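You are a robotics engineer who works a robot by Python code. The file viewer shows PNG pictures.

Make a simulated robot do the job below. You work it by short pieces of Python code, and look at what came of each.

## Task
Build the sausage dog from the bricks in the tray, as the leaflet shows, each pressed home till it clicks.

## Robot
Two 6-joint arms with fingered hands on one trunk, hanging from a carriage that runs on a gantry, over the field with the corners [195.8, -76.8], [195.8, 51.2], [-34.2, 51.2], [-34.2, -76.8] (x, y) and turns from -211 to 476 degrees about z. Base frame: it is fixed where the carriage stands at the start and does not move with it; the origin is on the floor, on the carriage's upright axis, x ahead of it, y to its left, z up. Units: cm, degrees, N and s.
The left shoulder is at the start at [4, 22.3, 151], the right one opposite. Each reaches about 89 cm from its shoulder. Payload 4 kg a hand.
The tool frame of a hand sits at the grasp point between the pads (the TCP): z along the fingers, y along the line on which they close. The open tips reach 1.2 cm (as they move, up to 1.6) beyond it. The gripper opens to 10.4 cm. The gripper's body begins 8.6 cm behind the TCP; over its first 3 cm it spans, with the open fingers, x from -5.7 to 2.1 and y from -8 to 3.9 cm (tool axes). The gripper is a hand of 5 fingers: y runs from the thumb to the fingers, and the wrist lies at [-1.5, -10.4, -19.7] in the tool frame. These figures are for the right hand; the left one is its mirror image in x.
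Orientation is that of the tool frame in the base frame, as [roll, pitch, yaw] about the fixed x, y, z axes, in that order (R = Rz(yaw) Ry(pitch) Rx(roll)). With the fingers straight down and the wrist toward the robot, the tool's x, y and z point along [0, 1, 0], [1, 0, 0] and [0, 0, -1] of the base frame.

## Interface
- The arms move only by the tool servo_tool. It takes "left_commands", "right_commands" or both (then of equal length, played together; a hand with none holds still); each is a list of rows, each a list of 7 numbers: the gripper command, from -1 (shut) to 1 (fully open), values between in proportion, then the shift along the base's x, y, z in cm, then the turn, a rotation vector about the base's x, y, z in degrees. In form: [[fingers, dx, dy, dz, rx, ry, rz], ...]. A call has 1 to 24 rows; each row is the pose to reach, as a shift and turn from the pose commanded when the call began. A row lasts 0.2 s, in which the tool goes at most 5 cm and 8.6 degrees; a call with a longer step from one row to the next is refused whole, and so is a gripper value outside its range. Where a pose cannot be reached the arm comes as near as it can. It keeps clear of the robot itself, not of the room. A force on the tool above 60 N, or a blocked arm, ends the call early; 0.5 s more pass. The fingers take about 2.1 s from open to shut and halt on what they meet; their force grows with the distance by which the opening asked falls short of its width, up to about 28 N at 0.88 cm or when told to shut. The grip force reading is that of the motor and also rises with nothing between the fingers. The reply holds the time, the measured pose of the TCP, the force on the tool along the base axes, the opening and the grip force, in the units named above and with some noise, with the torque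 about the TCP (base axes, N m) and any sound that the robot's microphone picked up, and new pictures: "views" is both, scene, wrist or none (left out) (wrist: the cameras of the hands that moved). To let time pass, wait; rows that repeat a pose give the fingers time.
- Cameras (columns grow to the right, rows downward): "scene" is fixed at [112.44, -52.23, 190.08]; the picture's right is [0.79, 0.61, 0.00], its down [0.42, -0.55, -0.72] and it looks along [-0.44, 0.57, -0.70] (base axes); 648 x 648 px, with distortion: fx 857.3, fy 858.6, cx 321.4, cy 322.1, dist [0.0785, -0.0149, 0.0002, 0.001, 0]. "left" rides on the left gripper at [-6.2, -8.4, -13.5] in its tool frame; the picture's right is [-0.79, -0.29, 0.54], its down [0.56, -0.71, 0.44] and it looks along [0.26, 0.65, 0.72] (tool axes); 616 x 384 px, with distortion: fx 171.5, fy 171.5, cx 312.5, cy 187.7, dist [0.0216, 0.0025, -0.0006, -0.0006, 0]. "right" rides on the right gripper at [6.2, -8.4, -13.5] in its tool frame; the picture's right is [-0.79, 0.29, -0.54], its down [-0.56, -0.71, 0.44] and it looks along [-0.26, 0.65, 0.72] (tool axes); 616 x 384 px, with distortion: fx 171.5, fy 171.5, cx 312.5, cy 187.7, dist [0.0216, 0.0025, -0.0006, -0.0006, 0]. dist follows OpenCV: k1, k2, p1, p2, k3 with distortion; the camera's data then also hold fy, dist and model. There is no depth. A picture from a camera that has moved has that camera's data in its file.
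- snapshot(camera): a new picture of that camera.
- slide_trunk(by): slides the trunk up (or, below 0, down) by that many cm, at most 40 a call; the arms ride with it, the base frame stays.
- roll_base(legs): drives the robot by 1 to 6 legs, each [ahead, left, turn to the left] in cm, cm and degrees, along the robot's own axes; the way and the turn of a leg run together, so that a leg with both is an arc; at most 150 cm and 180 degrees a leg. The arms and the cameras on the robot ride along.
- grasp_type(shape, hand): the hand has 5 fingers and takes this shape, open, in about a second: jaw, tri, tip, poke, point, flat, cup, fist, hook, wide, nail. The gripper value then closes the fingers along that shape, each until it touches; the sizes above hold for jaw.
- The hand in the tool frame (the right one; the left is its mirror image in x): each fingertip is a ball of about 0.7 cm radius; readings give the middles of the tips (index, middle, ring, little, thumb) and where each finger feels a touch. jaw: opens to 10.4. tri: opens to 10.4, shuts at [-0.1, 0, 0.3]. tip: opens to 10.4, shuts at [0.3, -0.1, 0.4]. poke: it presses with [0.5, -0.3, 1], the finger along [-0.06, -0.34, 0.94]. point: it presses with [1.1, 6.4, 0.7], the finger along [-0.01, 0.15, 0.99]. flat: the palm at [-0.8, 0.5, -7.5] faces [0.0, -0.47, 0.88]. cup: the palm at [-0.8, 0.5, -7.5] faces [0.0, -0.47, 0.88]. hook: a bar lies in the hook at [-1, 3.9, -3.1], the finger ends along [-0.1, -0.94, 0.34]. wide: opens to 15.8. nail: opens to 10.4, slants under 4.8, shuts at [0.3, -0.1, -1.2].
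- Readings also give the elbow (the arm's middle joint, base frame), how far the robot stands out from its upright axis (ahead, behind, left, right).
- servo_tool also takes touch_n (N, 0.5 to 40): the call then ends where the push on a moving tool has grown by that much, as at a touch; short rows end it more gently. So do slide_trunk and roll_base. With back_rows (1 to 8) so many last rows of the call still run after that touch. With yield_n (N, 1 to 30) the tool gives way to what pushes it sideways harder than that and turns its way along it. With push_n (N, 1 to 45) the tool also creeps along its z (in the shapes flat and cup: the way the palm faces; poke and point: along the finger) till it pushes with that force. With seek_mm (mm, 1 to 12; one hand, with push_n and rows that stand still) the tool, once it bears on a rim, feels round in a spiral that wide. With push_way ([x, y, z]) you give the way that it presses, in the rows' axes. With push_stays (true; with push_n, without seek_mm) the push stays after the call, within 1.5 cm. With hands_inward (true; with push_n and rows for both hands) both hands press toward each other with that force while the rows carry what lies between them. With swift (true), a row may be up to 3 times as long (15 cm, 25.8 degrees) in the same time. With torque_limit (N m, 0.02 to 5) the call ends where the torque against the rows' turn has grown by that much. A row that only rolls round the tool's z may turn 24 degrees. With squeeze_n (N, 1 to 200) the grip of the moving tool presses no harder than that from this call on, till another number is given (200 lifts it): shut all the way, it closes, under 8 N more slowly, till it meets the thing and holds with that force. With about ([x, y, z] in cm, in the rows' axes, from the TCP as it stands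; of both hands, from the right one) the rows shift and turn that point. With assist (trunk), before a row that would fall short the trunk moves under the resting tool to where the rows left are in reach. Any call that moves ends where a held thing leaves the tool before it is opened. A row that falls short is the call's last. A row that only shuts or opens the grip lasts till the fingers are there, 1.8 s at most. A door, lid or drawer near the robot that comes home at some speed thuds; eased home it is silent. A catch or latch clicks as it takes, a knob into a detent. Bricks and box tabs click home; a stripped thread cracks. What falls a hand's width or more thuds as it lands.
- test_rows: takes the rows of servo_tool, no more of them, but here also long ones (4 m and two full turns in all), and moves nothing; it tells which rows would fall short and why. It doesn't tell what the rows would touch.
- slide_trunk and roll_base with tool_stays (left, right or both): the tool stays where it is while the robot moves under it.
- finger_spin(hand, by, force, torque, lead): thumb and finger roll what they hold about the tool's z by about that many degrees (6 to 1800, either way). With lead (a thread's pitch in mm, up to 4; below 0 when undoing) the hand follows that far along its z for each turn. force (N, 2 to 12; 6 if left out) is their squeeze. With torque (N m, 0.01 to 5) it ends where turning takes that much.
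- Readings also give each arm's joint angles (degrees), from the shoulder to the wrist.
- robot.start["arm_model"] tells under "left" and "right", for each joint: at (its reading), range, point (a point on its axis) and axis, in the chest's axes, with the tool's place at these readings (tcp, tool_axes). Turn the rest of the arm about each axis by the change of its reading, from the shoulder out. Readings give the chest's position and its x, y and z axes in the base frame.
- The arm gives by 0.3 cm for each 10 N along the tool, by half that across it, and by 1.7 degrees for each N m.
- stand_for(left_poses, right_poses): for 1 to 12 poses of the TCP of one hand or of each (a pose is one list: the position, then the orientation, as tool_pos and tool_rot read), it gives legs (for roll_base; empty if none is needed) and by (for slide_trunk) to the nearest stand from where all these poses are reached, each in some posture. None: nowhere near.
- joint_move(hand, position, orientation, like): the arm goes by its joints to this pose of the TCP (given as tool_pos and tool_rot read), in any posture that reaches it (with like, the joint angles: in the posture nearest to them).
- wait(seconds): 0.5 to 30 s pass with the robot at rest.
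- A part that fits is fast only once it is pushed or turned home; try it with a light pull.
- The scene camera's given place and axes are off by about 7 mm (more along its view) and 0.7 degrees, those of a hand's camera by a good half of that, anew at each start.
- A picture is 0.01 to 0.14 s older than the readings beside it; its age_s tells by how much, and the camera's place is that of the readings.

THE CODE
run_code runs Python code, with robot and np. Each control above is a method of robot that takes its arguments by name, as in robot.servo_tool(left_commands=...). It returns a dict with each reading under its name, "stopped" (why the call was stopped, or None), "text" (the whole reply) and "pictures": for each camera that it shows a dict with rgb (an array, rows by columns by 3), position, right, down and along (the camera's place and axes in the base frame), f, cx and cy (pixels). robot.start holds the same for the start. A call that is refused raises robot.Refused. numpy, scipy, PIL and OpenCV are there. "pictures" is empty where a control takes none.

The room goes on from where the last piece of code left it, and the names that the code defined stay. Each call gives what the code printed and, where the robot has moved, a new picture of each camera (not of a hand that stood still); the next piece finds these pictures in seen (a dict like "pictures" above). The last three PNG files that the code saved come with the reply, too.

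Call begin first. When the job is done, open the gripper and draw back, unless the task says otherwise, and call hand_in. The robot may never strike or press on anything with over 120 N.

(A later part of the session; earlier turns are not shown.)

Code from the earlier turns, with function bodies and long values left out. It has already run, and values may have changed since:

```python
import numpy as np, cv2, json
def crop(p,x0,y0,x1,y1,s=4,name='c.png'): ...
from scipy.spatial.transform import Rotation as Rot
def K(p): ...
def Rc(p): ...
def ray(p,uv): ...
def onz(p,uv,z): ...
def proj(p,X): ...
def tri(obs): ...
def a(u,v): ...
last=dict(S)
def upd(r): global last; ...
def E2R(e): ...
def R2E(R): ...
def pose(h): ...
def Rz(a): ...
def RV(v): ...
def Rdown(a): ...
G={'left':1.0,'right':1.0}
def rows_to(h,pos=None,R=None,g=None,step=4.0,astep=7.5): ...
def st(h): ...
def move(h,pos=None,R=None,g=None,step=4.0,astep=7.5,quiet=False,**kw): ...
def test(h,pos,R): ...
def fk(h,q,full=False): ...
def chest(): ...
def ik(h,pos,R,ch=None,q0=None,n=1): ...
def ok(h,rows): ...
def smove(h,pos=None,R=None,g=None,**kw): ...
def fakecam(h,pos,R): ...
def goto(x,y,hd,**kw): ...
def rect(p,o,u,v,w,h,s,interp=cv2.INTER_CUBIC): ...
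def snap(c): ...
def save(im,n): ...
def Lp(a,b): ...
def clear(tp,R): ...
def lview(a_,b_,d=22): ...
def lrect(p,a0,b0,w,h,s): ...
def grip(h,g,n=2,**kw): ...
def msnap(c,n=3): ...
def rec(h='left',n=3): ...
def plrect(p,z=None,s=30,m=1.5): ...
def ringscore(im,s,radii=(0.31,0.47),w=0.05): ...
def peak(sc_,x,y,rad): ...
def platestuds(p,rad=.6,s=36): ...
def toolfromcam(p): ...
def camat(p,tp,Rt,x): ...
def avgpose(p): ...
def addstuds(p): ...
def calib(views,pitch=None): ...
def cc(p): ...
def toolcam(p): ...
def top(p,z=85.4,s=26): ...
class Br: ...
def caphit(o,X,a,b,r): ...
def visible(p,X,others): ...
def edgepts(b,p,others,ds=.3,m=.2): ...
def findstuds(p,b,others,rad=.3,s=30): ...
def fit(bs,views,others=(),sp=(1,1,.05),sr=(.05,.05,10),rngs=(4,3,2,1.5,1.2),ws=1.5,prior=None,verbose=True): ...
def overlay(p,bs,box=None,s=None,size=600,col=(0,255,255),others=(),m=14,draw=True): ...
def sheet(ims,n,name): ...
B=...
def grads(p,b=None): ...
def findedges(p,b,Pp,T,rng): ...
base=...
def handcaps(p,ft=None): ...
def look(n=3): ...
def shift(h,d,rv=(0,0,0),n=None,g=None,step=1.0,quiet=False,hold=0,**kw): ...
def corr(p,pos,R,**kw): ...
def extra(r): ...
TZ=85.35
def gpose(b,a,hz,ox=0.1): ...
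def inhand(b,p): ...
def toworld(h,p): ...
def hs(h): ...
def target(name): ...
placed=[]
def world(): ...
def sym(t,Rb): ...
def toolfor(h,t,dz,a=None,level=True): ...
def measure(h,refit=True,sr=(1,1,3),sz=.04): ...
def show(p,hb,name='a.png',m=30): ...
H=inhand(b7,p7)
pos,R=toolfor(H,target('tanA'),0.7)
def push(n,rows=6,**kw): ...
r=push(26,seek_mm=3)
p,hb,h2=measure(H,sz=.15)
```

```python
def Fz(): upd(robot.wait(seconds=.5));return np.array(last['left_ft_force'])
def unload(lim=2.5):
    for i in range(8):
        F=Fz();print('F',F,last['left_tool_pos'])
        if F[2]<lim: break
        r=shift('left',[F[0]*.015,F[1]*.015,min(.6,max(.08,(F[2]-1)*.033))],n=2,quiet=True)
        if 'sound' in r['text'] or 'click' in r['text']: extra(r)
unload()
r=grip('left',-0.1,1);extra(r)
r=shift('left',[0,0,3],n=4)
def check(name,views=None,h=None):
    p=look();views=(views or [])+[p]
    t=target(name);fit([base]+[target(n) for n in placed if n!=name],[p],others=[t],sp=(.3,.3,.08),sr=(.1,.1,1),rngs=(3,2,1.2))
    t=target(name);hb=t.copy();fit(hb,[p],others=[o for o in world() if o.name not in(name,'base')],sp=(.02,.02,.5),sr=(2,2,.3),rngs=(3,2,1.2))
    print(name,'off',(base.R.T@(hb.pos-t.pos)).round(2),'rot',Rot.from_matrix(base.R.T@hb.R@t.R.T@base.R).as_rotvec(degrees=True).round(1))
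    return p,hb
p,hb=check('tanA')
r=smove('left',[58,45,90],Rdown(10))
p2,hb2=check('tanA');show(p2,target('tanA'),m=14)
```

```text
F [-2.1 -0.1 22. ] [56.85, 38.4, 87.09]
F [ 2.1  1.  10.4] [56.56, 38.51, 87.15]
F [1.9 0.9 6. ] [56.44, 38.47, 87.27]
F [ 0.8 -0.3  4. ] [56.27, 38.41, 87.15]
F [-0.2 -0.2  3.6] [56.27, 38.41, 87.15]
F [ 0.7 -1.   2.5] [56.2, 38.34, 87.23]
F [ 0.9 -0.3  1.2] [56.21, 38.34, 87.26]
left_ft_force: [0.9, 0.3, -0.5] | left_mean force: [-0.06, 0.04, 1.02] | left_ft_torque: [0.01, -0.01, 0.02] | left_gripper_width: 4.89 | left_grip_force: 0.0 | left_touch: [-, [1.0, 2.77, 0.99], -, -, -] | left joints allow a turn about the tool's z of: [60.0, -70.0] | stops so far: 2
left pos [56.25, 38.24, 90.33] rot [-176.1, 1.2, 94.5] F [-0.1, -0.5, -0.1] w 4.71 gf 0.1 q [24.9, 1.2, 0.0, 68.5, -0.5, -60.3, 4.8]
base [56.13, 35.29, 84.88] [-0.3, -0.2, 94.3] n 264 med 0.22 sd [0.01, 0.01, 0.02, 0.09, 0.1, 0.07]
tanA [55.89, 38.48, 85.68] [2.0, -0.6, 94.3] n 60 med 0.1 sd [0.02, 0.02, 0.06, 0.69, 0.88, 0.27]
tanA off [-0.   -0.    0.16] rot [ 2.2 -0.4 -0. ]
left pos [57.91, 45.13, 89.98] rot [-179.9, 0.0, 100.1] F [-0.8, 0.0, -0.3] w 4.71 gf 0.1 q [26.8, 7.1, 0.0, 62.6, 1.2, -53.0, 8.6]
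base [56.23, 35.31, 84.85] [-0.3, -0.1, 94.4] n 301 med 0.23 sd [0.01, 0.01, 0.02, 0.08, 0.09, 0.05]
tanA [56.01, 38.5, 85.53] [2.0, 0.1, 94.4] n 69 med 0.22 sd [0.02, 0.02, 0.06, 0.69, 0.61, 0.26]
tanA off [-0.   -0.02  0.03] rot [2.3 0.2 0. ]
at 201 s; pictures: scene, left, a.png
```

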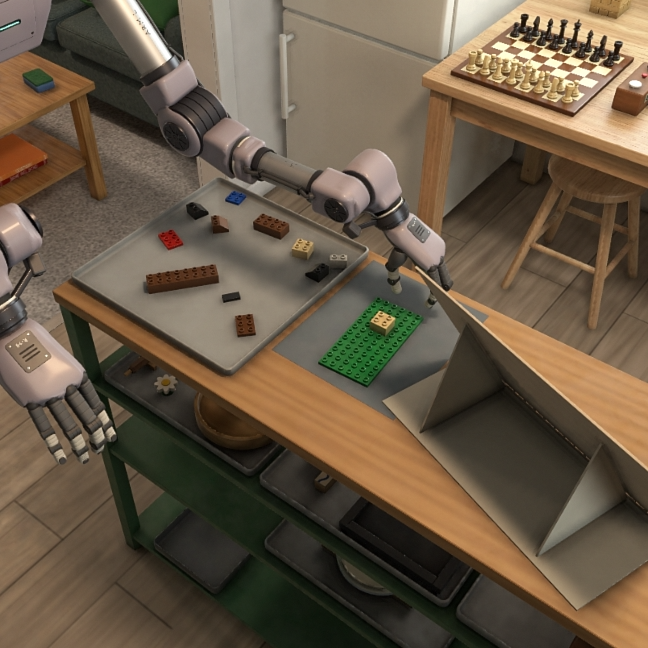

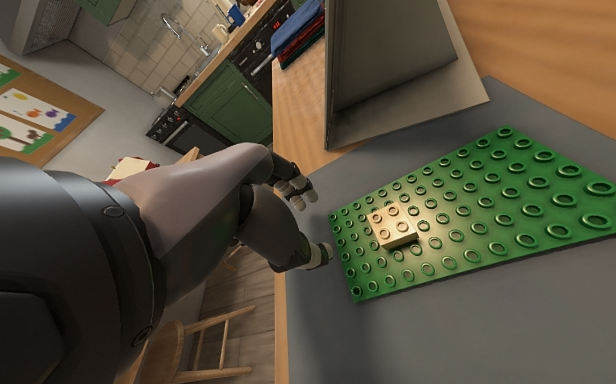

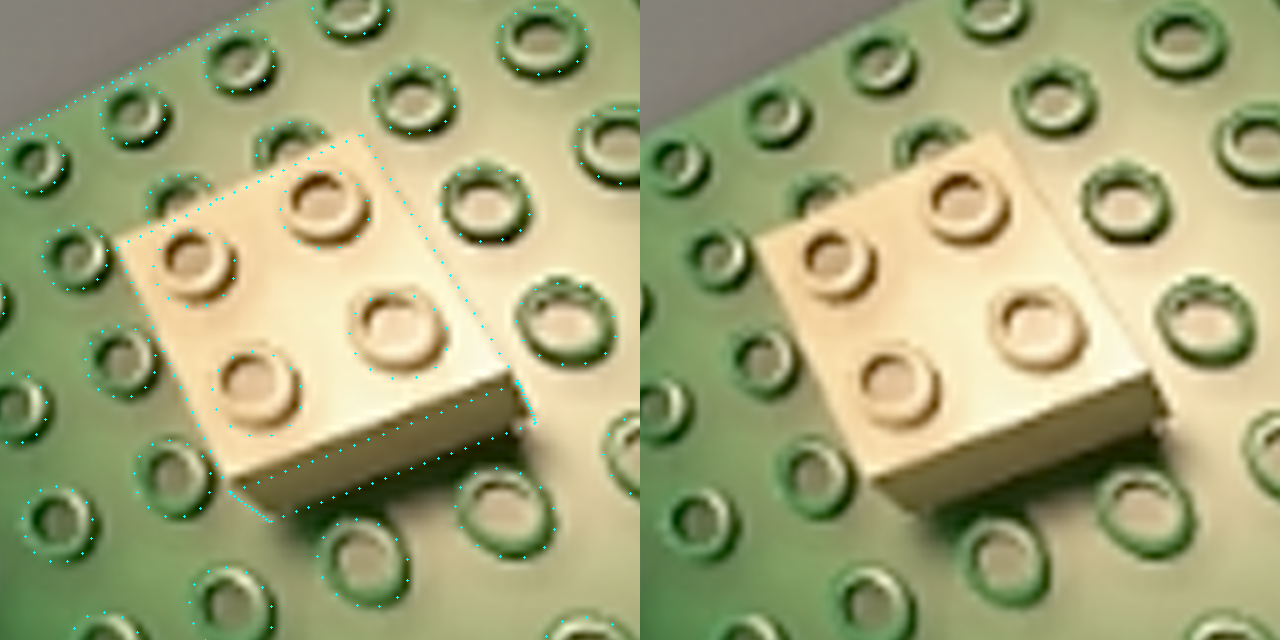

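```python
r=smove('left',[55,41,94],Rdown(4.5))
r=upd(robot.grasp_type(shape='poke',hand='left'));G['left']=1.0;extra(r);print(last['left_fingertips'])
p=look();ps=snap('scene');crop(ps,320,200,460,360,6,'a.png')
```

```text
left pos [55.02, 40.92, 93.9] rot [-180.0, -0.1, 94.6] F [0.0, 0.2, -0.4] w 4.71 gf 0.1 q [20.6, 4.0, 0.0, 80.4, 1.1, -64.0, 4.3]
left_ft_force: [-0.4, 0.1, -1.0] | left_ft_torque: [0.02, -0.03, 0.0] | left_gripper_width: 0.0 | left_grip_force: 0.1 | stops so far: 2
[[-0.5, 0.01, 0.23], [1.02, -0.23, -4.19], [2.6, -0.8, -5.0], [4.18, -0.82, -5.56], [-1.49, -0.04, -3.58]]
at 204 s; pictures: scene, left, a.png
```

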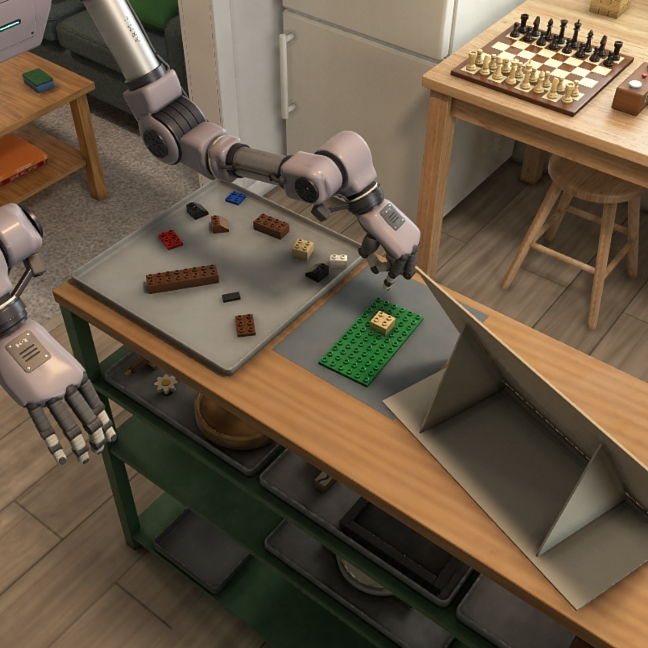

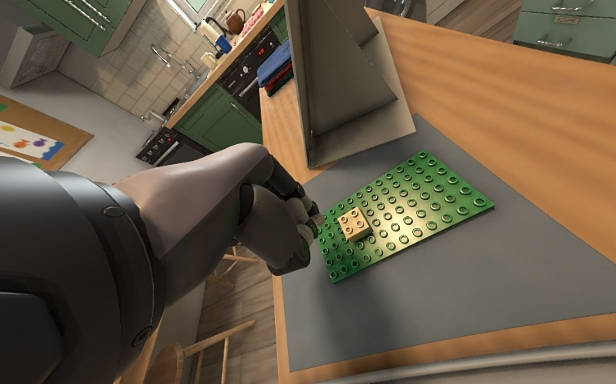

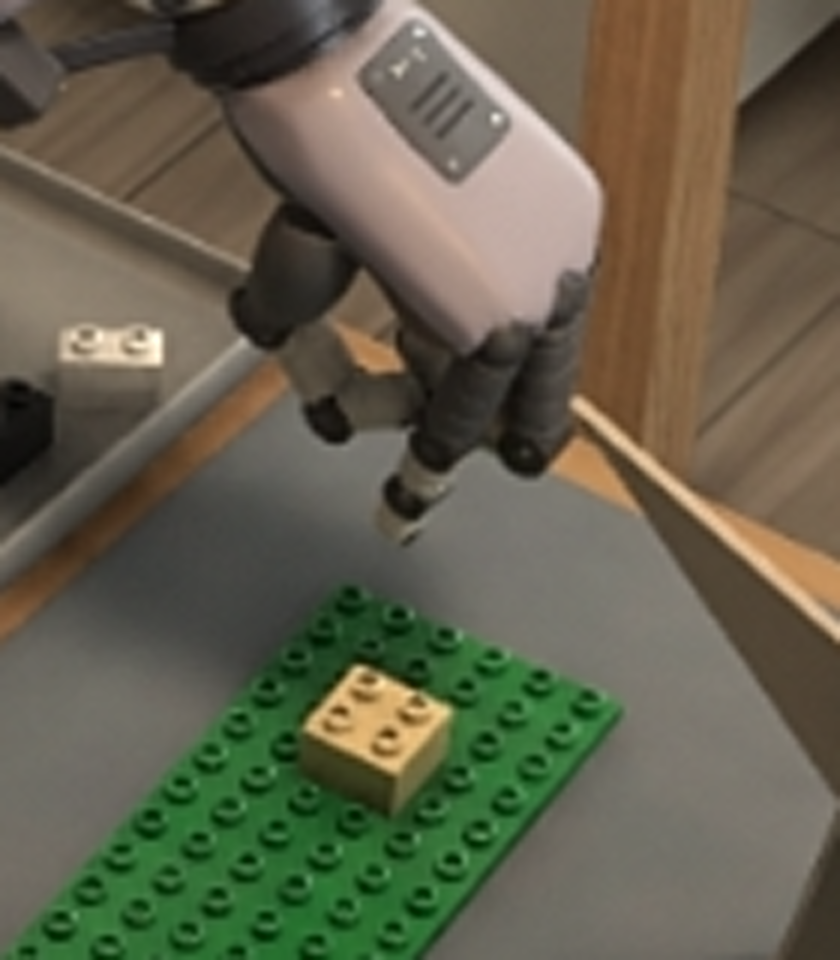

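```python
TIP=np.array([-.5,0,.23])
def fitworld(p,oth=(),skip=()):
    fit([o for o in world() if o.name not in skip],[p],others=list(oth),sp=(.4,.4,.08),sr=(.1,.1,1.5),rngs=(4,3,2,1.2))
def over(X,a=None,dz=1.2,oth=(),skip=()):
    # X: function giving the world point to press
    R=Rdown(base.yaw()-90 if a is None else a)
    r=smove('left',X()+[0,0,.7+dz+.8]-R@TIP,R,quiet=True)
    p=look();fitworld(p,oth,skip)
    r=corr(p,X()+[0,0,.7+dz]-R@TIP,R,quiet=True)
    p=look();fitworld(p,oth,skip)
    e=X()+[0,0,.7+dz]-R@TIP-p['tp'];print('left to go',e.round(2))
    r=shift('left',[e[0],e[1],-dz-.6],n=12,touch_n=2.5,quiet=True);extra(r)
    tp,Rt=pose('left');print('tip bottom rel',(base.R.T@(tp+Rt@TIP-[0,0,.7]-X())).round(2))
    return p
def topc(n,dx=0,dy=0): return lambda:target(n).W([dx,dy,B[n].h])[0]
def vpush(n,rows=6):
    r=upd(robot.servo_tool(left_commands=[[float(G['left']),0,0,0,0,0,0]]*rows,push_n=n,push_way=[0,0,-1]))
    print('push',n,last['left_tool_pos'],last['left_tool_rot'],'F',last['left_ft_force'],'tip',last['left_fingertips'][0],[l for l in r['text'].split('\n') if any(k in l.lower() for k in('sound','click','heard','microph','thud','crack'))]);return r
p=over(topc('tanA'),oth=[target('tanA')])
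for n in(6,12,18,24,30):
    r=vpush(n)
    if 'click' in r['text'].lower(): print(r['text']);break
```

```text
base [56.14, 35.38, 84.87] [-0.3, -0.1, 94.3] n 258 med 0.21 sd [0.01, 0.01, 0.02, 0.09, 0.1, 0.07]
base [56.15, 35.31, 84.89] [-0.3, -0.1, 94.3] n 253 med 0.24 sd [0.01, 0.01, 0.02, 0.09, 0.09, 0.07]
left to go [-0.03 -0.06  0.04]
STOPPED: stopped in row 8 (left hand): the force on the tool changed by as much as was asked; the commanded pose now lies on the row's line, as far along as the tool got
left_ft_force: [0.8, 0.5, 0.8] | left_ft_torque: [-0.04, 0.0, 0.0] | left_gripper_width: 0.0 | left_grip_force: 0.2 | left_touch: [[-1.03, 0.25, 0.91], -, -, -, -] | left joints allow a turn about the tool's z of: [70.0, -90.0] | stops so far: 2 | stopped in row 8 (left hand): the force on the tool changed by as much as was asked; the commanded pose now lies on the row's line, as far along as the tool got
tip bottom rel [-0.01 -0.24  0.39]
push 6 [56.0, 39.22, 88.63] [179.8, -0.1, 94.6] F [0.7, -0.3, 6.3] tip [-0.49, -0.09, 0.25] []
push 12 [56.29, 39.22, 88.22] [179.6, 0.0, 94.7] F [3.5, 0.1, 9.8] tip [-0.51, -0.96, -0.06] ['heard: click']
t: 211.8
left_tool_pos: [56.29, 39.22, 88.22]
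left_tool_rot: [179.6, 0.0, 94.7]
left_ft_force: [3.5, 0.1, 9.8]
left_mean force: [2.2, -0.57, 8.51]
left_ft_torque: [-0.09, 0.04, 0.05]
left_gripper_width: 0.0
left_grip_force: 0.0
left_shape: poke
left_fingertips: [[-0.51, -0.96, -0.06], [1.0, -0.34, -4.72], [2.63, -0.72, -5.48], [4.19, -0.99, -6.15], [-0.61, -0.38, -4.13]]
left_touch: [[-0.79, -0.87, 0.72], -, -, -, -]
left_joint angles: [22.5, 1.4, 0.0, 66.9, -1.9, -52.1, 5.3]
left_elbow: [14.83, 33.19, 110.9]
right_tool_pos: [47.07, -17.07, 108.24]
right_tool_rot: [179.9, 0.2, 90.2]
right_ft_force: [0.2, 0.0, 0.0]
right_mean force: [-0.01, 0.01, -0.03]
right_ft_torque: [-0.04, 0.0, -0.01]
right_gripper_width: 10.37
right_grip_force: 0.0
right_shape: jaw
right_fingertips: [[1.1, 5.78, 0.31], [-0.98, 5.89, 0.36], [-3.14, 5.87, -0.09], [-5.49, 5.47, -1.74], [0.1, -5.88, 0.17]]
right_joint angles: [16.7, 0.0, 0.0, 115.5, -0.1, -95.3, -0.3]
right_elbow: [11.62, -12.44, 109.47]
left joints allow a turn about the tool's z of: [70.0, -80.0]
trunk travel left (down, up): [-66.8, 13.2]
robot x, y, heading: [-5.36, 10.04, 0.2]
stands out: [65.6, 9.4, 35.5, 33.3]
chest position: [-5.19, 10.07, 141.52]
chest axes: [[1.0, -0.0003, 0.0011], [0.0003, 1.0, 0.0003], [-0.0011, -0.0003, 1.0]]
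heard: click
stops so far: 2
at 212 s; pictures: scene, left
```

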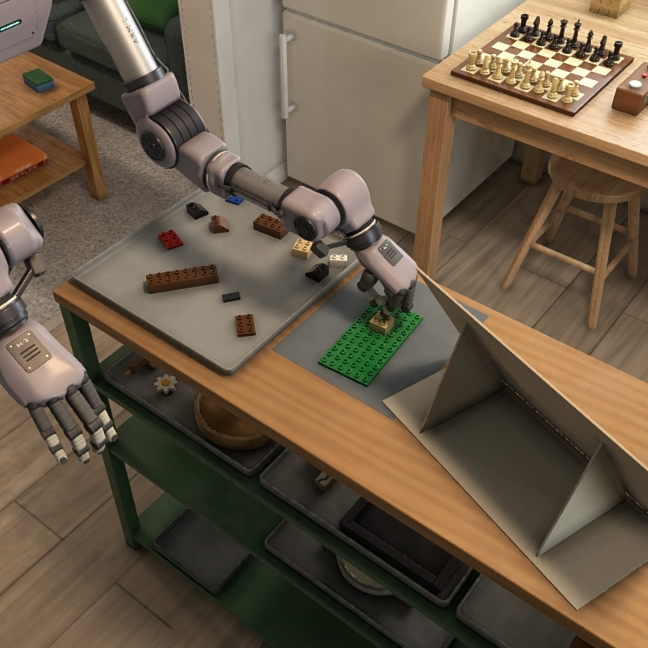

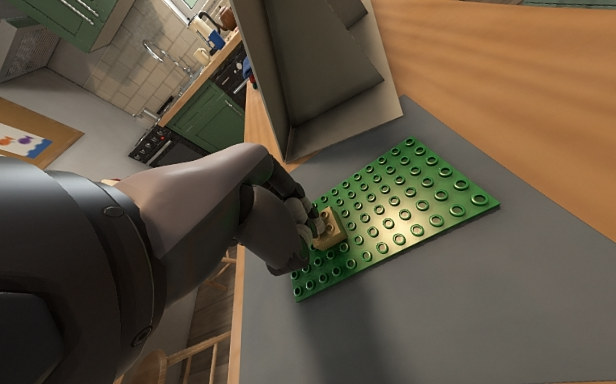

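```python
r=shift('left',[0,0,3],n=5);extra(r);print(last['left_fingertips'])
placed=['tanA']
r=smove('left',[56,41,93],Rdown(4.5))
p,hb=check('tanA')
r=smove('left',[58,45,90],Rdown(10))
p2,hb2=check('tanA');show(p2,target('tanA'),m=14)
```

```text
left pos [55.82, 39.08, 90.7] rot [-180.0, -0.1, 94.6] F [-0.2, -0.3, -0.6] w 0.0 gf 0.1 q [21.7, 1.5, 0.0, 72.8, -1.7, -57.6, 4.9]
left_ft_force: [-0.2, -0.3, -0.6] | left_ft_torque: [-0.02, 0.0, 0.01] | left_gripper_width: 0.0 | left_grip_force: 0.1 | left joints allow a turn about the tool's z of: [80.0, -90.0] | stops so far: 2
[[-0.5, -0.28, 0.18], [1.0, -0.34, -4.72], [2.63, -0.72, -5.48], [4.19, -0.99, -6.15], [-0.61, -0.38, -4.13]]
left pos [56.06, 41.09, 93.06] rot [-180.0, -0.1, 94.6] F [-0.9, 0.0, -0.1] w 0.0 gf 0.1 q [22.4, 4.1, 0.0, 75.9, 1.3, -61.4, 4.1]
base [55.73, 35.37, 84.94] [-0.3, -0.2, 95.1] n 303 med 0.24 sd [0.01, 0.01, 0.02, 0.09, 0.1, 0.07]
tanA [55.44, 38.55, 85.62] [-0.1, -0.4, 95.2] n 85 med 0.06 sd [0.02, 0.02, 0.07, 0.65, 0.68, 0.26]
tanA off [-0.   -0.01  0.03] rot [ 0.2 -0.2  0. ]
left pos [57.85, 44.94, 90.22] rot [179.9, 0.3, 99.6] F [0.3, 0.3, -0.1] w 0.0 gf 0.1 q [26.8, 7.1, 0.0, 62.9, 1.9, -53.0, 8.1]
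base [55.63, 35.29, 84.91] [-0.3, -0.1, 95.2] n 302 med 0.2 sd [0.0, 0.01, 0.02, 0.08, 0.09, 0.05]
tanA [55.35, 38.48, 85.5] [0.3, 0.4, 95.2] n 69 med 0.19 sd [0.02, 0.02, 0.07, 0.67, 0.58, 0.26]
tanA off [ 0.   -0.02 -0.06] rot [ 0.7  0.6 -0. ]
at 216 s; pictures: scene, left, a.png
```

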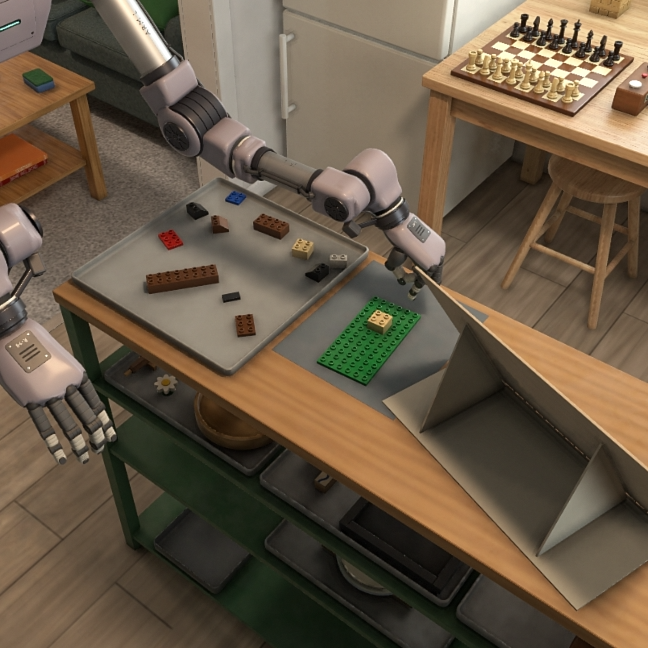

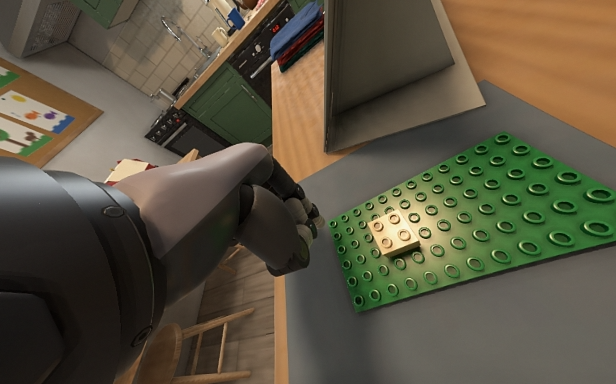

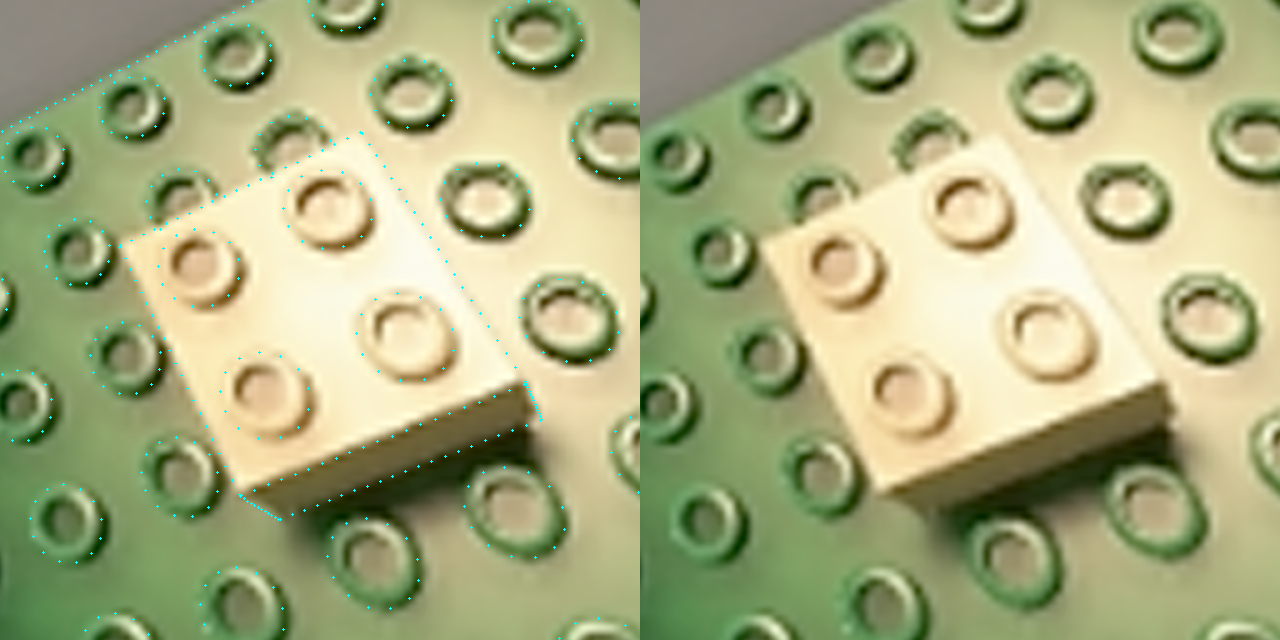

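```python
BZ=84.88
def levelbase(): base.R=Rz(base.yaw());base.pos[2]=BZ
def fitworld(p,oth=(),skip=(),verbose=True):
    levelbase();fit([o for o in world() if o.name not in skip],p if isinstance(p,list) else [p],others=list(oth),sp=(.4,.4,.07),sr=(.08,.08,1.5),rngs=(4,3,2,1.2),verbose=verbose)
def measure(h,refit=True,sr=(1,1,3),sz=.04,skip=()):
    p=look();hb=toworld(h,p);fitworld(p,[hb],skip)
    if refit: fit(hb,[p],sp=(.2,.2,sz),sr=sr,rngs=(2,1.5,1.2),verbose=False)
    h2=inhand(hb,p);t=target(h.name)
    e=base.R.T@(hb.pos-t.pos);er=Rot.from_matrix(base.R.T@hb.R@sym(t,hb.R).T@base.R).as_rotvec(degrees=True)
    print(hs(h2),'| off target (col,row,z)',e.round(2),'rot',er.round(1),'F',last['left_ft_force'])
    return p,hb,h2
def shape(s,g=None):
    r=upd(robot.grasp_type(shape=s,hand='left'));G['left']=1.0
    if g is not None: grip('left',g,1)
def gpose(b,da,hz,ox=0.1,loc=(0,0)):
    R=Rdown(b.yaw()+da);return np.r_[b.W([loc[0],loc[1],0])[0][:2],TZ+hz]-R[:,0]*ox,R
def approach(name,da,hz,ox=.1,loc=(0,0),hi=6):
    b=B[name];b.pos[2]=TZ
    pos,R=gpose(b,da,hz+hi,ox,loc);r=smove('left',pos,R,quiet=True);assert not r['stopped']
    p1=look();fit(b,[p1],sp=(1,1,.05))
    pos,R=gpose(b,da,b.h+2.2,ox,loc);r=corr(p1,pos,R,quiet=True)
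    p2=look();fit(b,[p2],sp=(1,1,.05))
    sheet([overlay(p1,b,m=22),overlay(p2,b,m=22)],2,'a.png');return p2
def descend(name,p2,da,hz,ox=.1,loc=(0,0)):
    b=B[name]
    pos,R=gpose(b,da,b.h+1.7,ox,loc);r=corr(p2,pos,R,quiet=True)
    p3=look();fit(b,[p3],sp=(.3,.3,.05),rngs=(2,1.2))
    pos,R=gpose(b,da,hz,ox,loc);r=corr(p3,pos,R,step=.3,touch_n=3,quiet=True)
    p4=look();b.pos[2]=TZ;fit(b,[p4],sp=(.3,.3,.05),rngs=(2,1.2));print(hs(inhand(b,p4)),last['left_touch'] if 'left_touch' in r else '');return p4
def grasp(name,p4,sq=25,lift=5):
    b=B[name].copy()
    r=grip('left',-1,2,squeeze_n=sq);extra(r);print(last['left_fingertips'])
    p6=look();b6=toworld(inhand(b,p4),p6);fit(b6,[p6],sp=(.3,.3,.04),sr=(1.5,1.5,5),rngs=(3,2,1.2));print(hs(inhand(b6,p6)))
    r=shift('left',[0,0,lift],step=.8,quiet=True);extra(r)
    p7=look();b7=toworld(inhand(b6,p6),p7);fit(b7,[p7],sp=(.3,.3,.04),sr=(1.5,1.5,5),rngs=(2,1.2));print(hs(inhand(b7,p7)))
    sheet([overlay(p6,b6),overlay(p7,b7)],2,'b.png');return inhand(b7,p7)
r=smove('left',[50,45,95],Rdown(10));shape('tri',-0.1)
p2=approach('tanB',0,1.75)
p4=descend('tanB',p2,0,1.75)
H=grasp('tanB',p4)
```

```text
left pos [50.29, 44.77, 94.63] rot [179.9, -0.1, 100.1] F [0.7, 0.2, 0.6] w 0.0 gf 0.0 q [12.5, 9.3, 0.0, 91.6, 2.4, -67.6, 11.0]
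tanB [32.47, 45.92, 85.34] [0.0, -0.0, 16.7] n 73 med 0.14 sd [0.02, 0.02, 0.05, 0.05, 0.05, 0.63]
tanB [32.52, 45.99, 85.34] [0.0, 0.0, 16.7] n 65 med 0.1 sd [0.02, 0.03, 0.05, 0.05, 0.05, 0.57]
tanB [32.52, 45.97, 85.34] [0.0, 0.0, 16.7] n 63 med 0.1 sd [0.02, 0.03, 0.05, 0.05, 0.05, 0.57]
tanB [32.49, 46.03, 85.35] [0.0, 0.0, 16.8] n 52 med 0.09 sd [0.03, 0.03, 0.05, 0.05, 0.05, 0.59]
in hand [0.03, -0.1, 1.81] yaw 0.1 tilt about tool x 0.1 about tool y 0.1 
left_ft_force: [1.4, 0.2, -0.2] | left_mean force: [0.17, 0.21, -0.07] | left_ft_torque: [0.02, 0.03, 0.05] | left_gripper_width: 2.46 | left_grip_force: 24.7 | left_touch: [[-0.7, 1.64, 0.38], [1.02, 1.6, 0.36], -, -, [0.03, -1.48, 0.3]] | left joints allow a turn about the tool's z of: [140.0, -120.0] | stops so far: 2
[[-0.75, 2.06, 0.43], [0.96, 2.13, 0.42], [2.57, -0.72, -6.21], [4.16, -0.95, -6.77], [0.0, -1.99, 0.19]]
tanB [32.74, 46.13, 85.36] [0.5, 1.0, 17.6] n 40 med 0.06 sd [0.04, 0.04, 0.04, 0.82, 0.95, 0.73]
in hand [0.05, 0.17, 1.81] yaw 1.0 tilt about tool x 1.1 about tool y 0.6
left_ft_force: [0.7, 0.4, -0.2] | left_ft_torque: [-0.03, 0.0, 0.02] | left_gripper_width: 2.45 | left_grip_force: 25.1 | left_touch: [[-0.7, 1.72, 0.37], [1.03, 1.61, 0.28], -, -, [0.08, -1.54, 0.28]] | left joints allow a turn about the tool's z of: [130.0, -100.0] | stops so far: 2
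tanB [32.65, 46.13, 90.15] [1.2, 1.4, 17.6] n 41 med 0.08 sd [0.05, 0.04, 0.04, 0.87, 0.97, 0.77]
in hand [0.07, 0.17, 1.81] yaw 1.0 tilt about tool x 1.5 about tool y 1.3
at 232 s; pictures: scene, left, a.png, b.png
```

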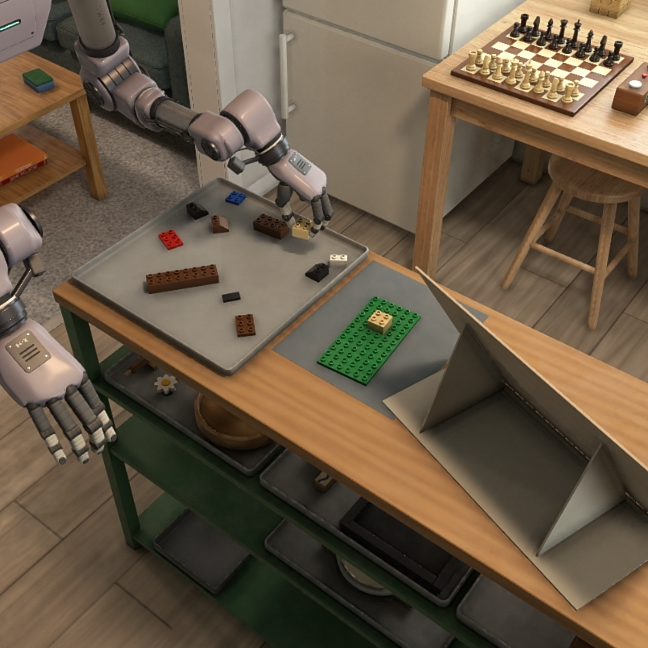

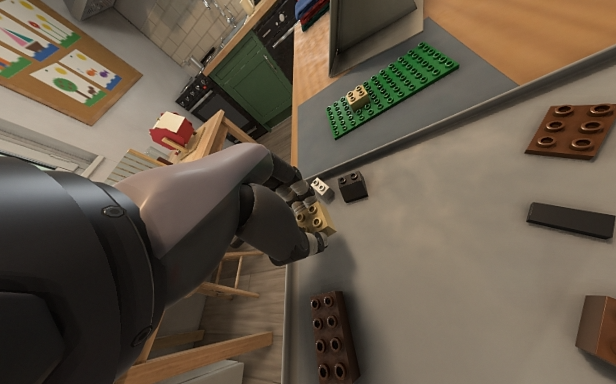

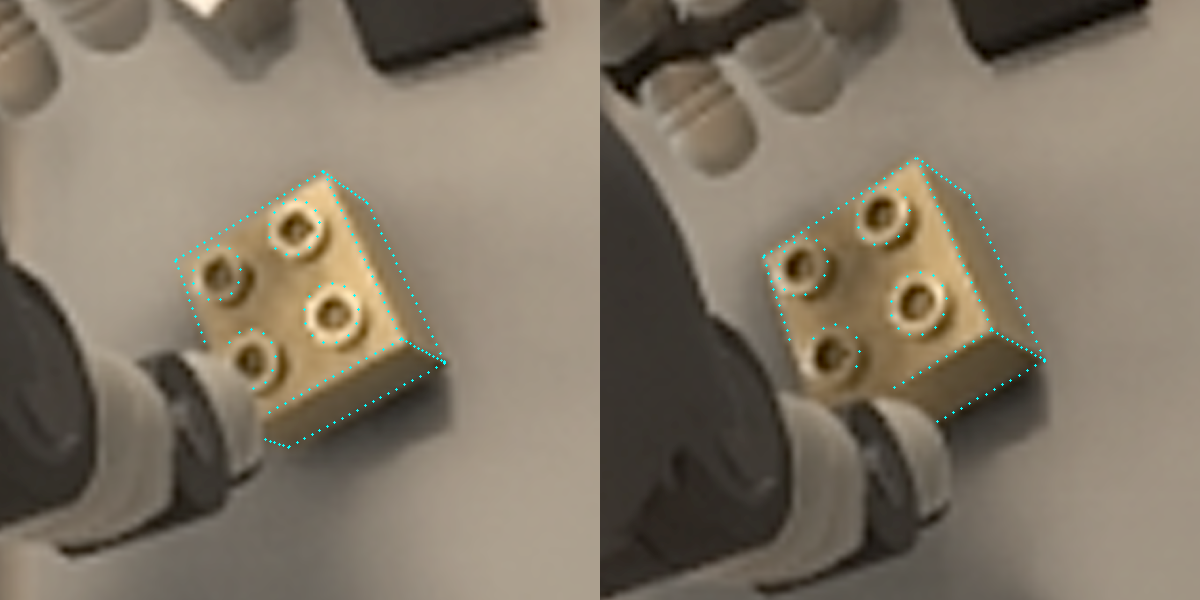

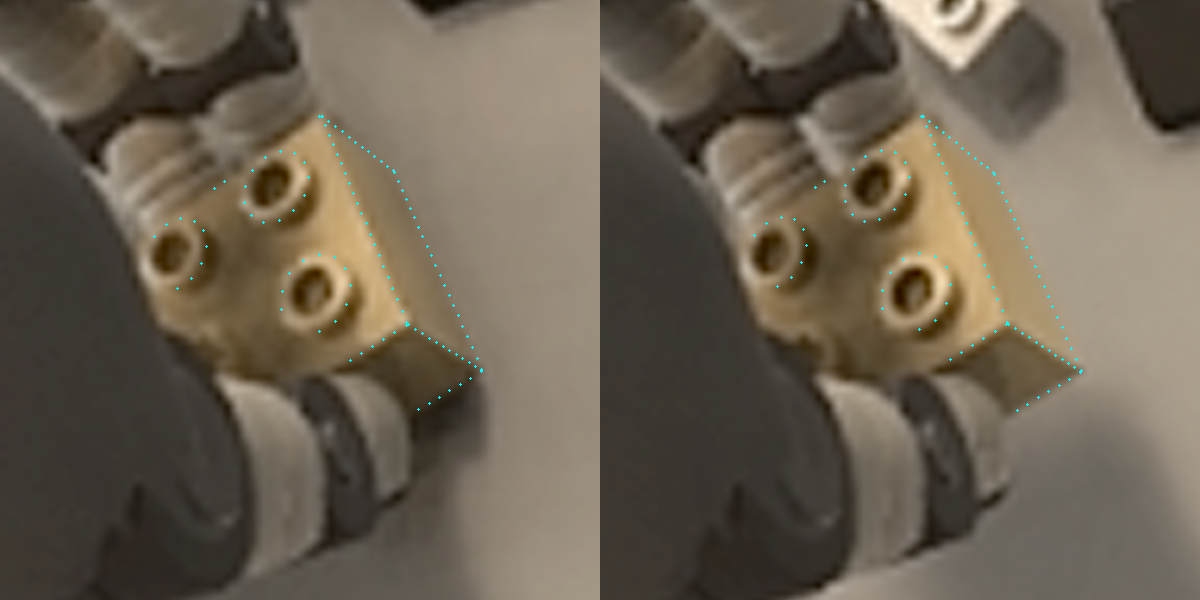

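```python
def align(H,dz=.65,n=3,tol=.05,a=None,hi=4,**kw):
    t=lambda:target(H.name)
    if hi:
        pos,R=toolfor(H,t(),hi,a=base.yaw()-90 if a is None else a);r=smove('left',pos,R,quiet=True);assert not r['stopped']
        p,hb,h2=measure(H,**kw)
        pos,R=toolfor(H,t(),dz+.5);r=corr(p,pos,R,quiet=True,touch_n=3)
    for i in range(n+1):
        p,hb,h2=measure(H,**kw)
        pos,R=toolfor(h2,t(),dz);d=pos-p['tp'];rv=Rot.from_matrix(R@p['Rt'].T).as_rotvec(degrees=True)
        if i==n or (np.hypot(d[0],d[1])<tol and abs(rv[2])<.5 and abs(d[2])<.25): break
        if i>0: rv[:2]=0;d[2]=0 if abs(d[2])<.2 else d[2];rv[2]*=.7
        r=shift('left',d,rv,quiet=True,touch_n=3)
    return p,hb,h2
def touch(H,**kw):
    r=shift('left',[0,0,-.9],n=12,touch_n=3,quiet=True);extra(r)
    p,hb,h2=measure(H,**kw);show(p,hb);return p,hb,h2
r=smove('left',[50,36,94],Rdown(5))
p,hb,h2=align(H)
p,hb,h2=touch(H)
```

```text
left pos [50.27, 36.02, 94.16] rot [-179.9, -0.3, 95.0] F [0.9, 0.0, -0.3] w 2.45 gf 24.9 q [12.7, -3.1, 0.0, 92.1, -6.5, -68.1, 4.9]
base [55.67, 35.28, 84.98] [-0.0, -0.0, 95.0] n 247 med 0.28 sd [0.01, 0.01, 0.03, 0.07, 0.08, 0.07]
in hand [0.09, 0.15, 1.81] yaw 1.2 tilt about tool x 1.6 about tool y 1.0 | off target (col,row,z) [0.15 0.18 3.89] rot [ 1.7 -1.2  0.5] F [-0.4, 0.1, -0.6]
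base [55.66, 35.28, 84.93] [-0.0, -0.0, 95.0] n 227 med 0.35 sd [0.01, 0.01, 0.03, 0.07, 0.08, 0.07]
in hand [0.11, 0.1, 1.81] yaw -0.1 tilt about tool x 1.8 about tool y 0.6 | off target (col,row,z) [-0.01  0.02  1.17] rot [ 1.6 -0.3 -1.1] F [-0.1, 0.2, -0.1]
base [55.69, 35.3, 85.05] [0.0, -0.1, 95.1] n 225 med 0.28 sd [0.01, 0.01, 0.02, 0.07, 0.08, 0.07]
in hand [0.11, 0.11, 1.81] yaw -0.0 tilt about tool x 1.7 about tool y 0.7 | off target (col,row,z) [-0.04  0.14  0.85] rot [ 1.9 -0.7 -0.2] F [0.4, -0.6, -0.5]
base [55.63, 35.36, 84.93] [0.0, -0.1, 95.1] n 227 med 0.34 sd [0.01, 0.01, 0.02, 0.07, 0.08, 0.07]
in hand [0.01, 0.07, 1.81] yaw 3.3 tilt about tool x 1.4 about tool y 0.7 | off target (col,row,z) [-0.07  0.04  0.77] rot [ 1.6 -0.8  3.2] F [-0.1, -0.4, 0.1]
base [55.77, 35.3, 84.95] [0.0, -0.1, 95.0] n 235 med 0.3 sd [0.01, 0.01, 0.02, 0.07, 0.08, 0.07]
in hand [0.06, 0.08, 1.81] yaw 1.9 tilt about tool x 1.5 about tool y 0.6 | off target (col,row,z) [ 0.01 -0.04  0.74] rot [ 1.6 -0.8  0.1] F [-0.7, 0.0, -0.1]
STOPPED: stopped in row 10 (left hand): the force on the tool changed by as much as was asked; the commanded pose now lies on the row's line, as far along as the tool got
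left_ft_force: [-1.0, -0.4, 1.0] | left_ft_torque: [-0.01, 0.0, 0.02] | left_gripper_width: 2.42 | left_grip_force: 25.3 | left_touch: [[-0.71, 1.57, 0.38], [0.93, 1.51, 0.29], -, -, [0.03, -1.59, 0.27]] | left joints allow a turn about the tool's z of: [70.0, -80.0] | stops so far: 2 | stopped in row 10 (left hand): the force on the tool changed by as much as was asked; the commanded pose now lies on the row's line, as far along as the tool got
base [55.73, 35.34, 85.04] [0.0, -0.1, 95.0] n 225 med 0.28 sd [0.01, 0.01, 0.02, 0.07, 0.08, 0.07]
in hand [0.07, 0.07, 1.81] yaw 1.6 tilt about tool x 1.1 about tool y 0.7 | off target (col,row,z) [-0.05 -0.09  0.19] rot [ 1.2 -0.9 -0.4] F [-0.6, 0.9, 1.0]
at 243 s; pictures: scene, left, a.png
```

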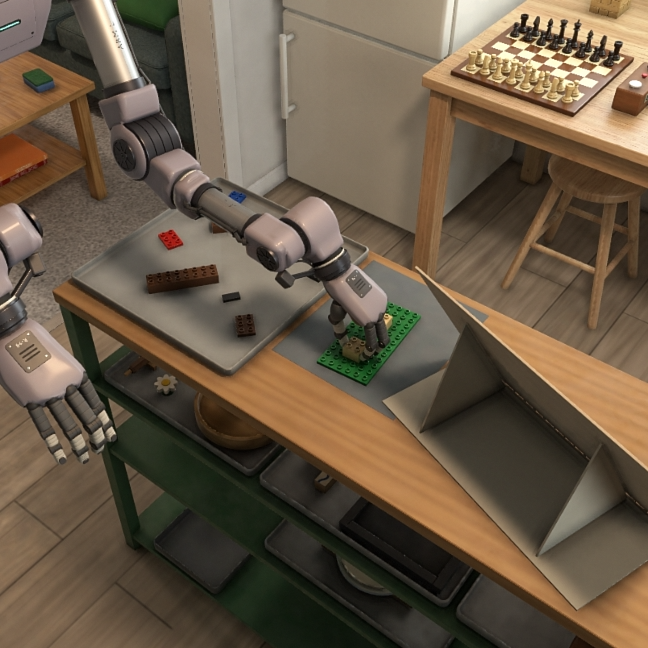

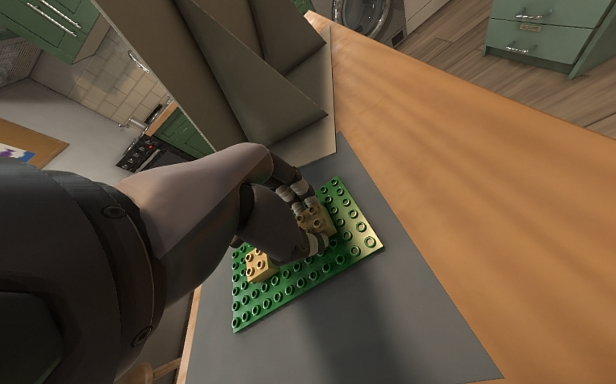

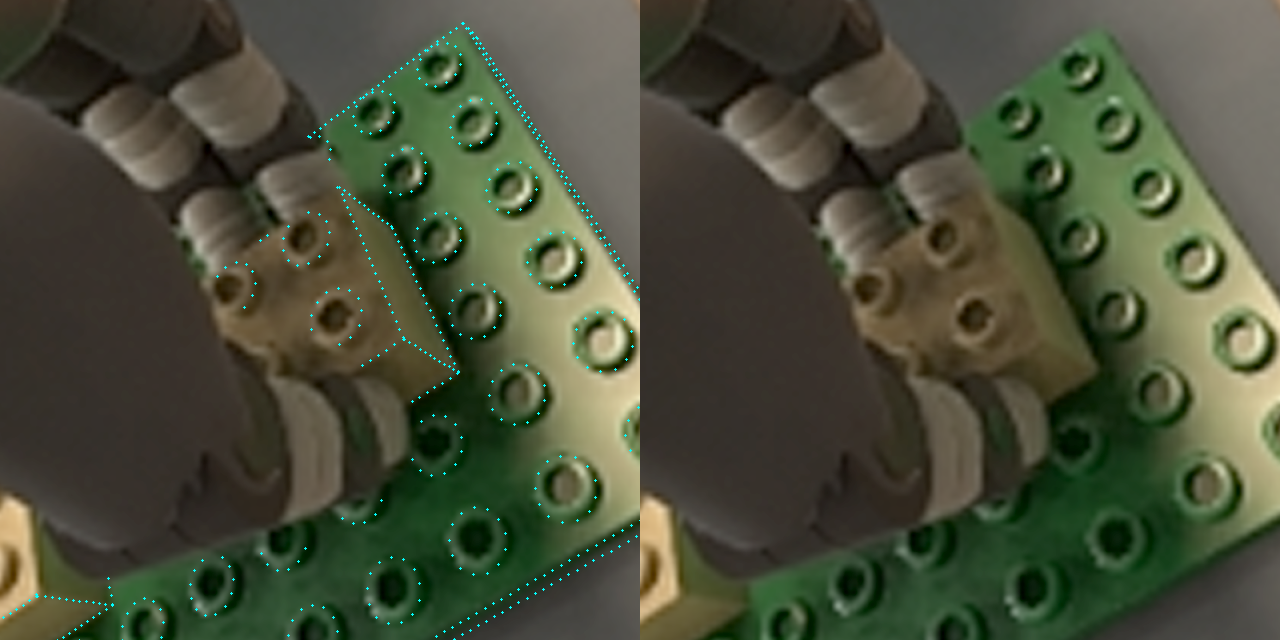

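```python
def heard(r): return [l for l in r['text'].split('\n') if l.startswith('heard')]
def vpush(n,rows=6,d=(0,0,0),way=[0,0,-1]):
    r=upd(robot.servo_tool(left_commands=[[float(G['left']),float(d[0]),float(d[1]),float(d[2]),0,0,0]]*rows,push_n=n,push_way=way))
    print('push',n,last['left_tool_pos'],last['left_tool_rot'],'F',last['left_ft_force'],'T',last['left_ft_torque'],'tips',last['left_fingertips'][0],last['left_fingertips'][4],heard(r));return r
for n in(5,9,13,17,21,25,29):
    F=np.array(last['left_ft_force']);d=np.clip(F*[.015,.015,0],-.06,.06) if n>5 else (0,0,0)
    r=vpush(n,d=d)
    if heard(r): break
p,hb,h2=measure(H,sz=.15);show(p,hb)
```

```text
push 5 [56.29, 30.32, 87.61] [-179.9, -0.3, 93.1] F [-2.6, -0.1, 4.3] T [0.04, 0.02, 0.04] tips [-0.72, 2.01, 0.29] [-0.02, -2.05, 0.33] []
push 9 [56.29, 30.29, 87.54] [-180.0, -0.1, 93.0] F [-2.3, -0.8, 8.1] T [-0.02, -0.01, 0.0] tips [-0.72, 2.01, 0.29] [-0.02, -2.05, 0.33] []
push 13 [56.33, 30.29, 87.51] [-180.0, -0.1, 93.0] F [-5.1, -1.2, 12.7] T [0.01, 0.05, 0.0] tips [-0.72, 1.9, 0.29] [-0.02, -2.05, 0.33] []
push 17 [56.19, 30.39, 87.52] [179.9, -0.1, 93.0] F [-4.0, -2.0, 15.7] T [0.01, 0.08, 0.02] tips [-0.72, 1.9, 0.29] [0.07, -2.12, 0.36] []
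push 21 [56.21, 30.39, 87.49] [179.7, -0.1, 93.2] F [-5.0, -1.0, 20.2] T [-0.02, 0.1, -0.01] tips [-0.72, 1.9, 0.29] [0.07, -2.12, 0.36] []
push 25 [56.4, 30.36, 87.33] [179.7, -0.1, 93.2] F [-6.1, -0.4, 25.4] T [0.03, 0.15, 0.05] tips [-0.71, 1.8, 0.29] [0.09, -2.2, 0.26] []
push 29 [56.59, 30.26, 87.23] [179.4, -0.1, 93.3] F [-5.6, -1.3, 28.2] T [0.04, 0.09, 0.04] tips [-0.69, 1.8, 0.23] [0.09, -2.2, 0.26] []
base [55.84, 35.23, 84.98] [0.0, -0.1, 95.2] n 223 med 0.3 sd [0.01, 0.01, 0.02, 0.07, 0.08, 0.07]
in hand [0.23, 0.02, 1.75] yaw -0.5 tilt about tool x 1.3 about tool y 0.7 | off target (col,row,z) [ 0.06 -0.28 -0.08] rot [ 0.7 -0.8 -2.4] F [-4.7, 0.5, 27.9]
at 254 s; pictures: scene, left, a.png
```

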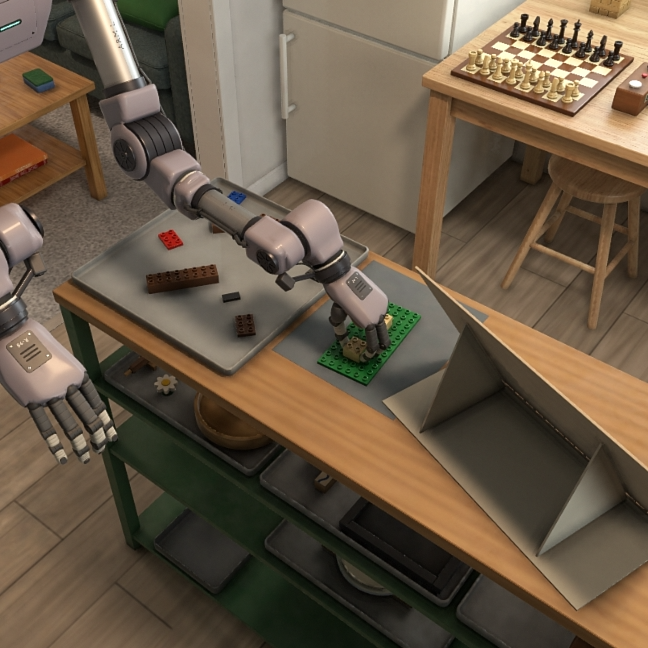

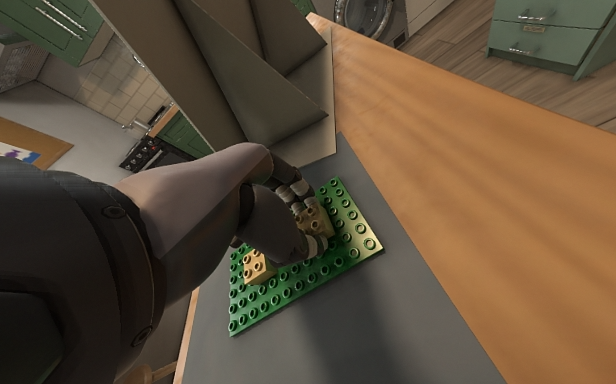

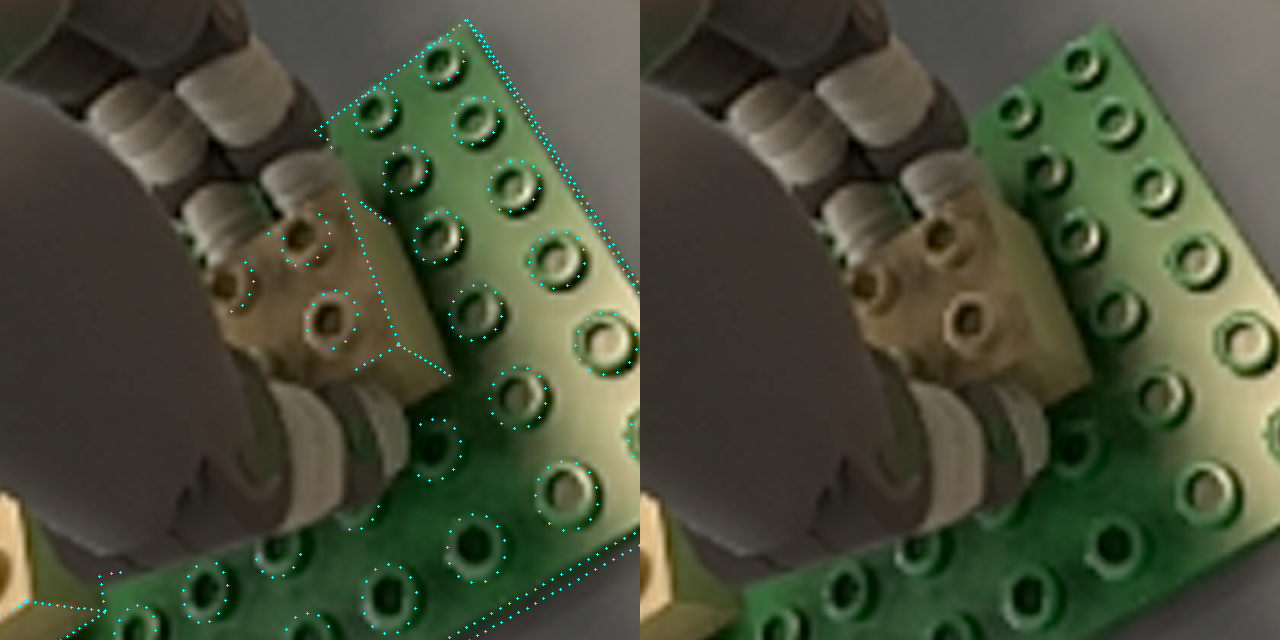

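```python
def unload(lim=2.5):
    for i in range(8):
        F=Fz();print('F',F,last['left_tool_pos'])
        if F[2]<lim: break
        r=shift('left',[0,0,min(.9,max(.1,(F[2]-1)*.04))],n=2,quiet=True)
        if heard(r): print(heard(r))
unload()
r=grip('left',-0.15,1);extra(r)
r=shift('left',[0,0,3],n=4)
def survey(name,poses,free=True):
    vs=[]
    for pos,a in poses:
        r=smove('left',pos,Rdown(a),quiet=True);assert not r['stopped']
        p=look();keep=(base.pos.copy(),base.R.copy())
        if vs:
            # move this view's camera so that the plate coincides with the first view's
            fitworld(p,[target(name)],[name],verbose=False);dR=keep[1]@base.R.T;f_=lambda X:dR@(X-base.pos)+keep[0]
            p['position']=f_(p['position']);p['tp']=f_(p['tp']);p['Rt']=dR@p['Rt']
            for k in('right','down','along'): p[k]=dR@p[k]
            p['caps']=handcaps(p,p['ft']);base.pos,base.R=keep
        else: fitworld(p,[target(name)],[name])
        vs.append(p)
    t=target(name);hb=t.copy();fit(hb,vs,others=[o for o in world() if o.name not in(name,'base')],sp=(.3,.3,.5),sr=(4,4,4),rngs=(4,3,2,1.2))
    print(name,'off',(base.R.T@(hb.pos-t.pos)).round(2),'rot',Rot.from_matrix(base.R.T@hb.R@t.R.T@base.R).as_rotvec(degrees=True).round(1))
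    return vs,hb
vs,hb=survey('tanB',[([53,33,92],5),([57,42,92],15),([56,30,93],-55)])
sheet([overlay(p,hb,size=420) for p in vs]+[overlay(p,target('tanB'),size=420,col=(255,0,0)) for p in vs],3,'a.png')
```

```text
F [-5.9 -0.7 28.1] [56.6, 30.26, 87.23]
F [ 2.3  0.3 10.1] [56.41, 30.31, 87.41]
F [1.3 0.4 5.3] [56.25, 30.42, 87.39]
F [ 0.7 -0.3  3.2] [56.0, 30.39, 87.51]
F [0.2 0.7 3. ] [56.0, 30.39, 87.5]
F [ 1.7 -1.5  2.7] [55.97, 30.26, 87.52]
F [-0.9  0.8  1.5] [55.84, 30.31, 87.44]
left_ft_force: [1.1, 0.0, -0.4] | left_mean force: [-0.12, 0.18, 0.45] | left_ft_torque: [0.0, -0.01, -0.03] | left_gripper_width: 4.47 | left_grip_force: 0.1 | left joints allow a turn about the tool's z of: [80.0, -80.0] | stops so far: 2
left pos [55.8, 30.4, 90.54] rot [-179.9, -0.2, 93.1] F [0.2, -0.4, -0.5] w 4.41 gf 0.0 q [21.7, -8.8, 0.0, 71.4, -12.6, -56.7, 7.1]
base [55.25, 35.27, 84.89] [-0.0, -0.0, 94.6] n 191 med 0.21 sd [0.02, 0.01, 0.03, 0.08, 0.08, 0.1]
tanB [55.68, 30.35, 85.94] [-0.1, -0.6, 92.7] n 234 med 0.17 sd [0.02, 0.01, 0.03, 0.43, 0.47, 0.27]
tanB off [-0.14 -0.04  0.41] rot [-0.1 -0.5 -1.9]
at 269 s; pictures: scene, left, a.png
```

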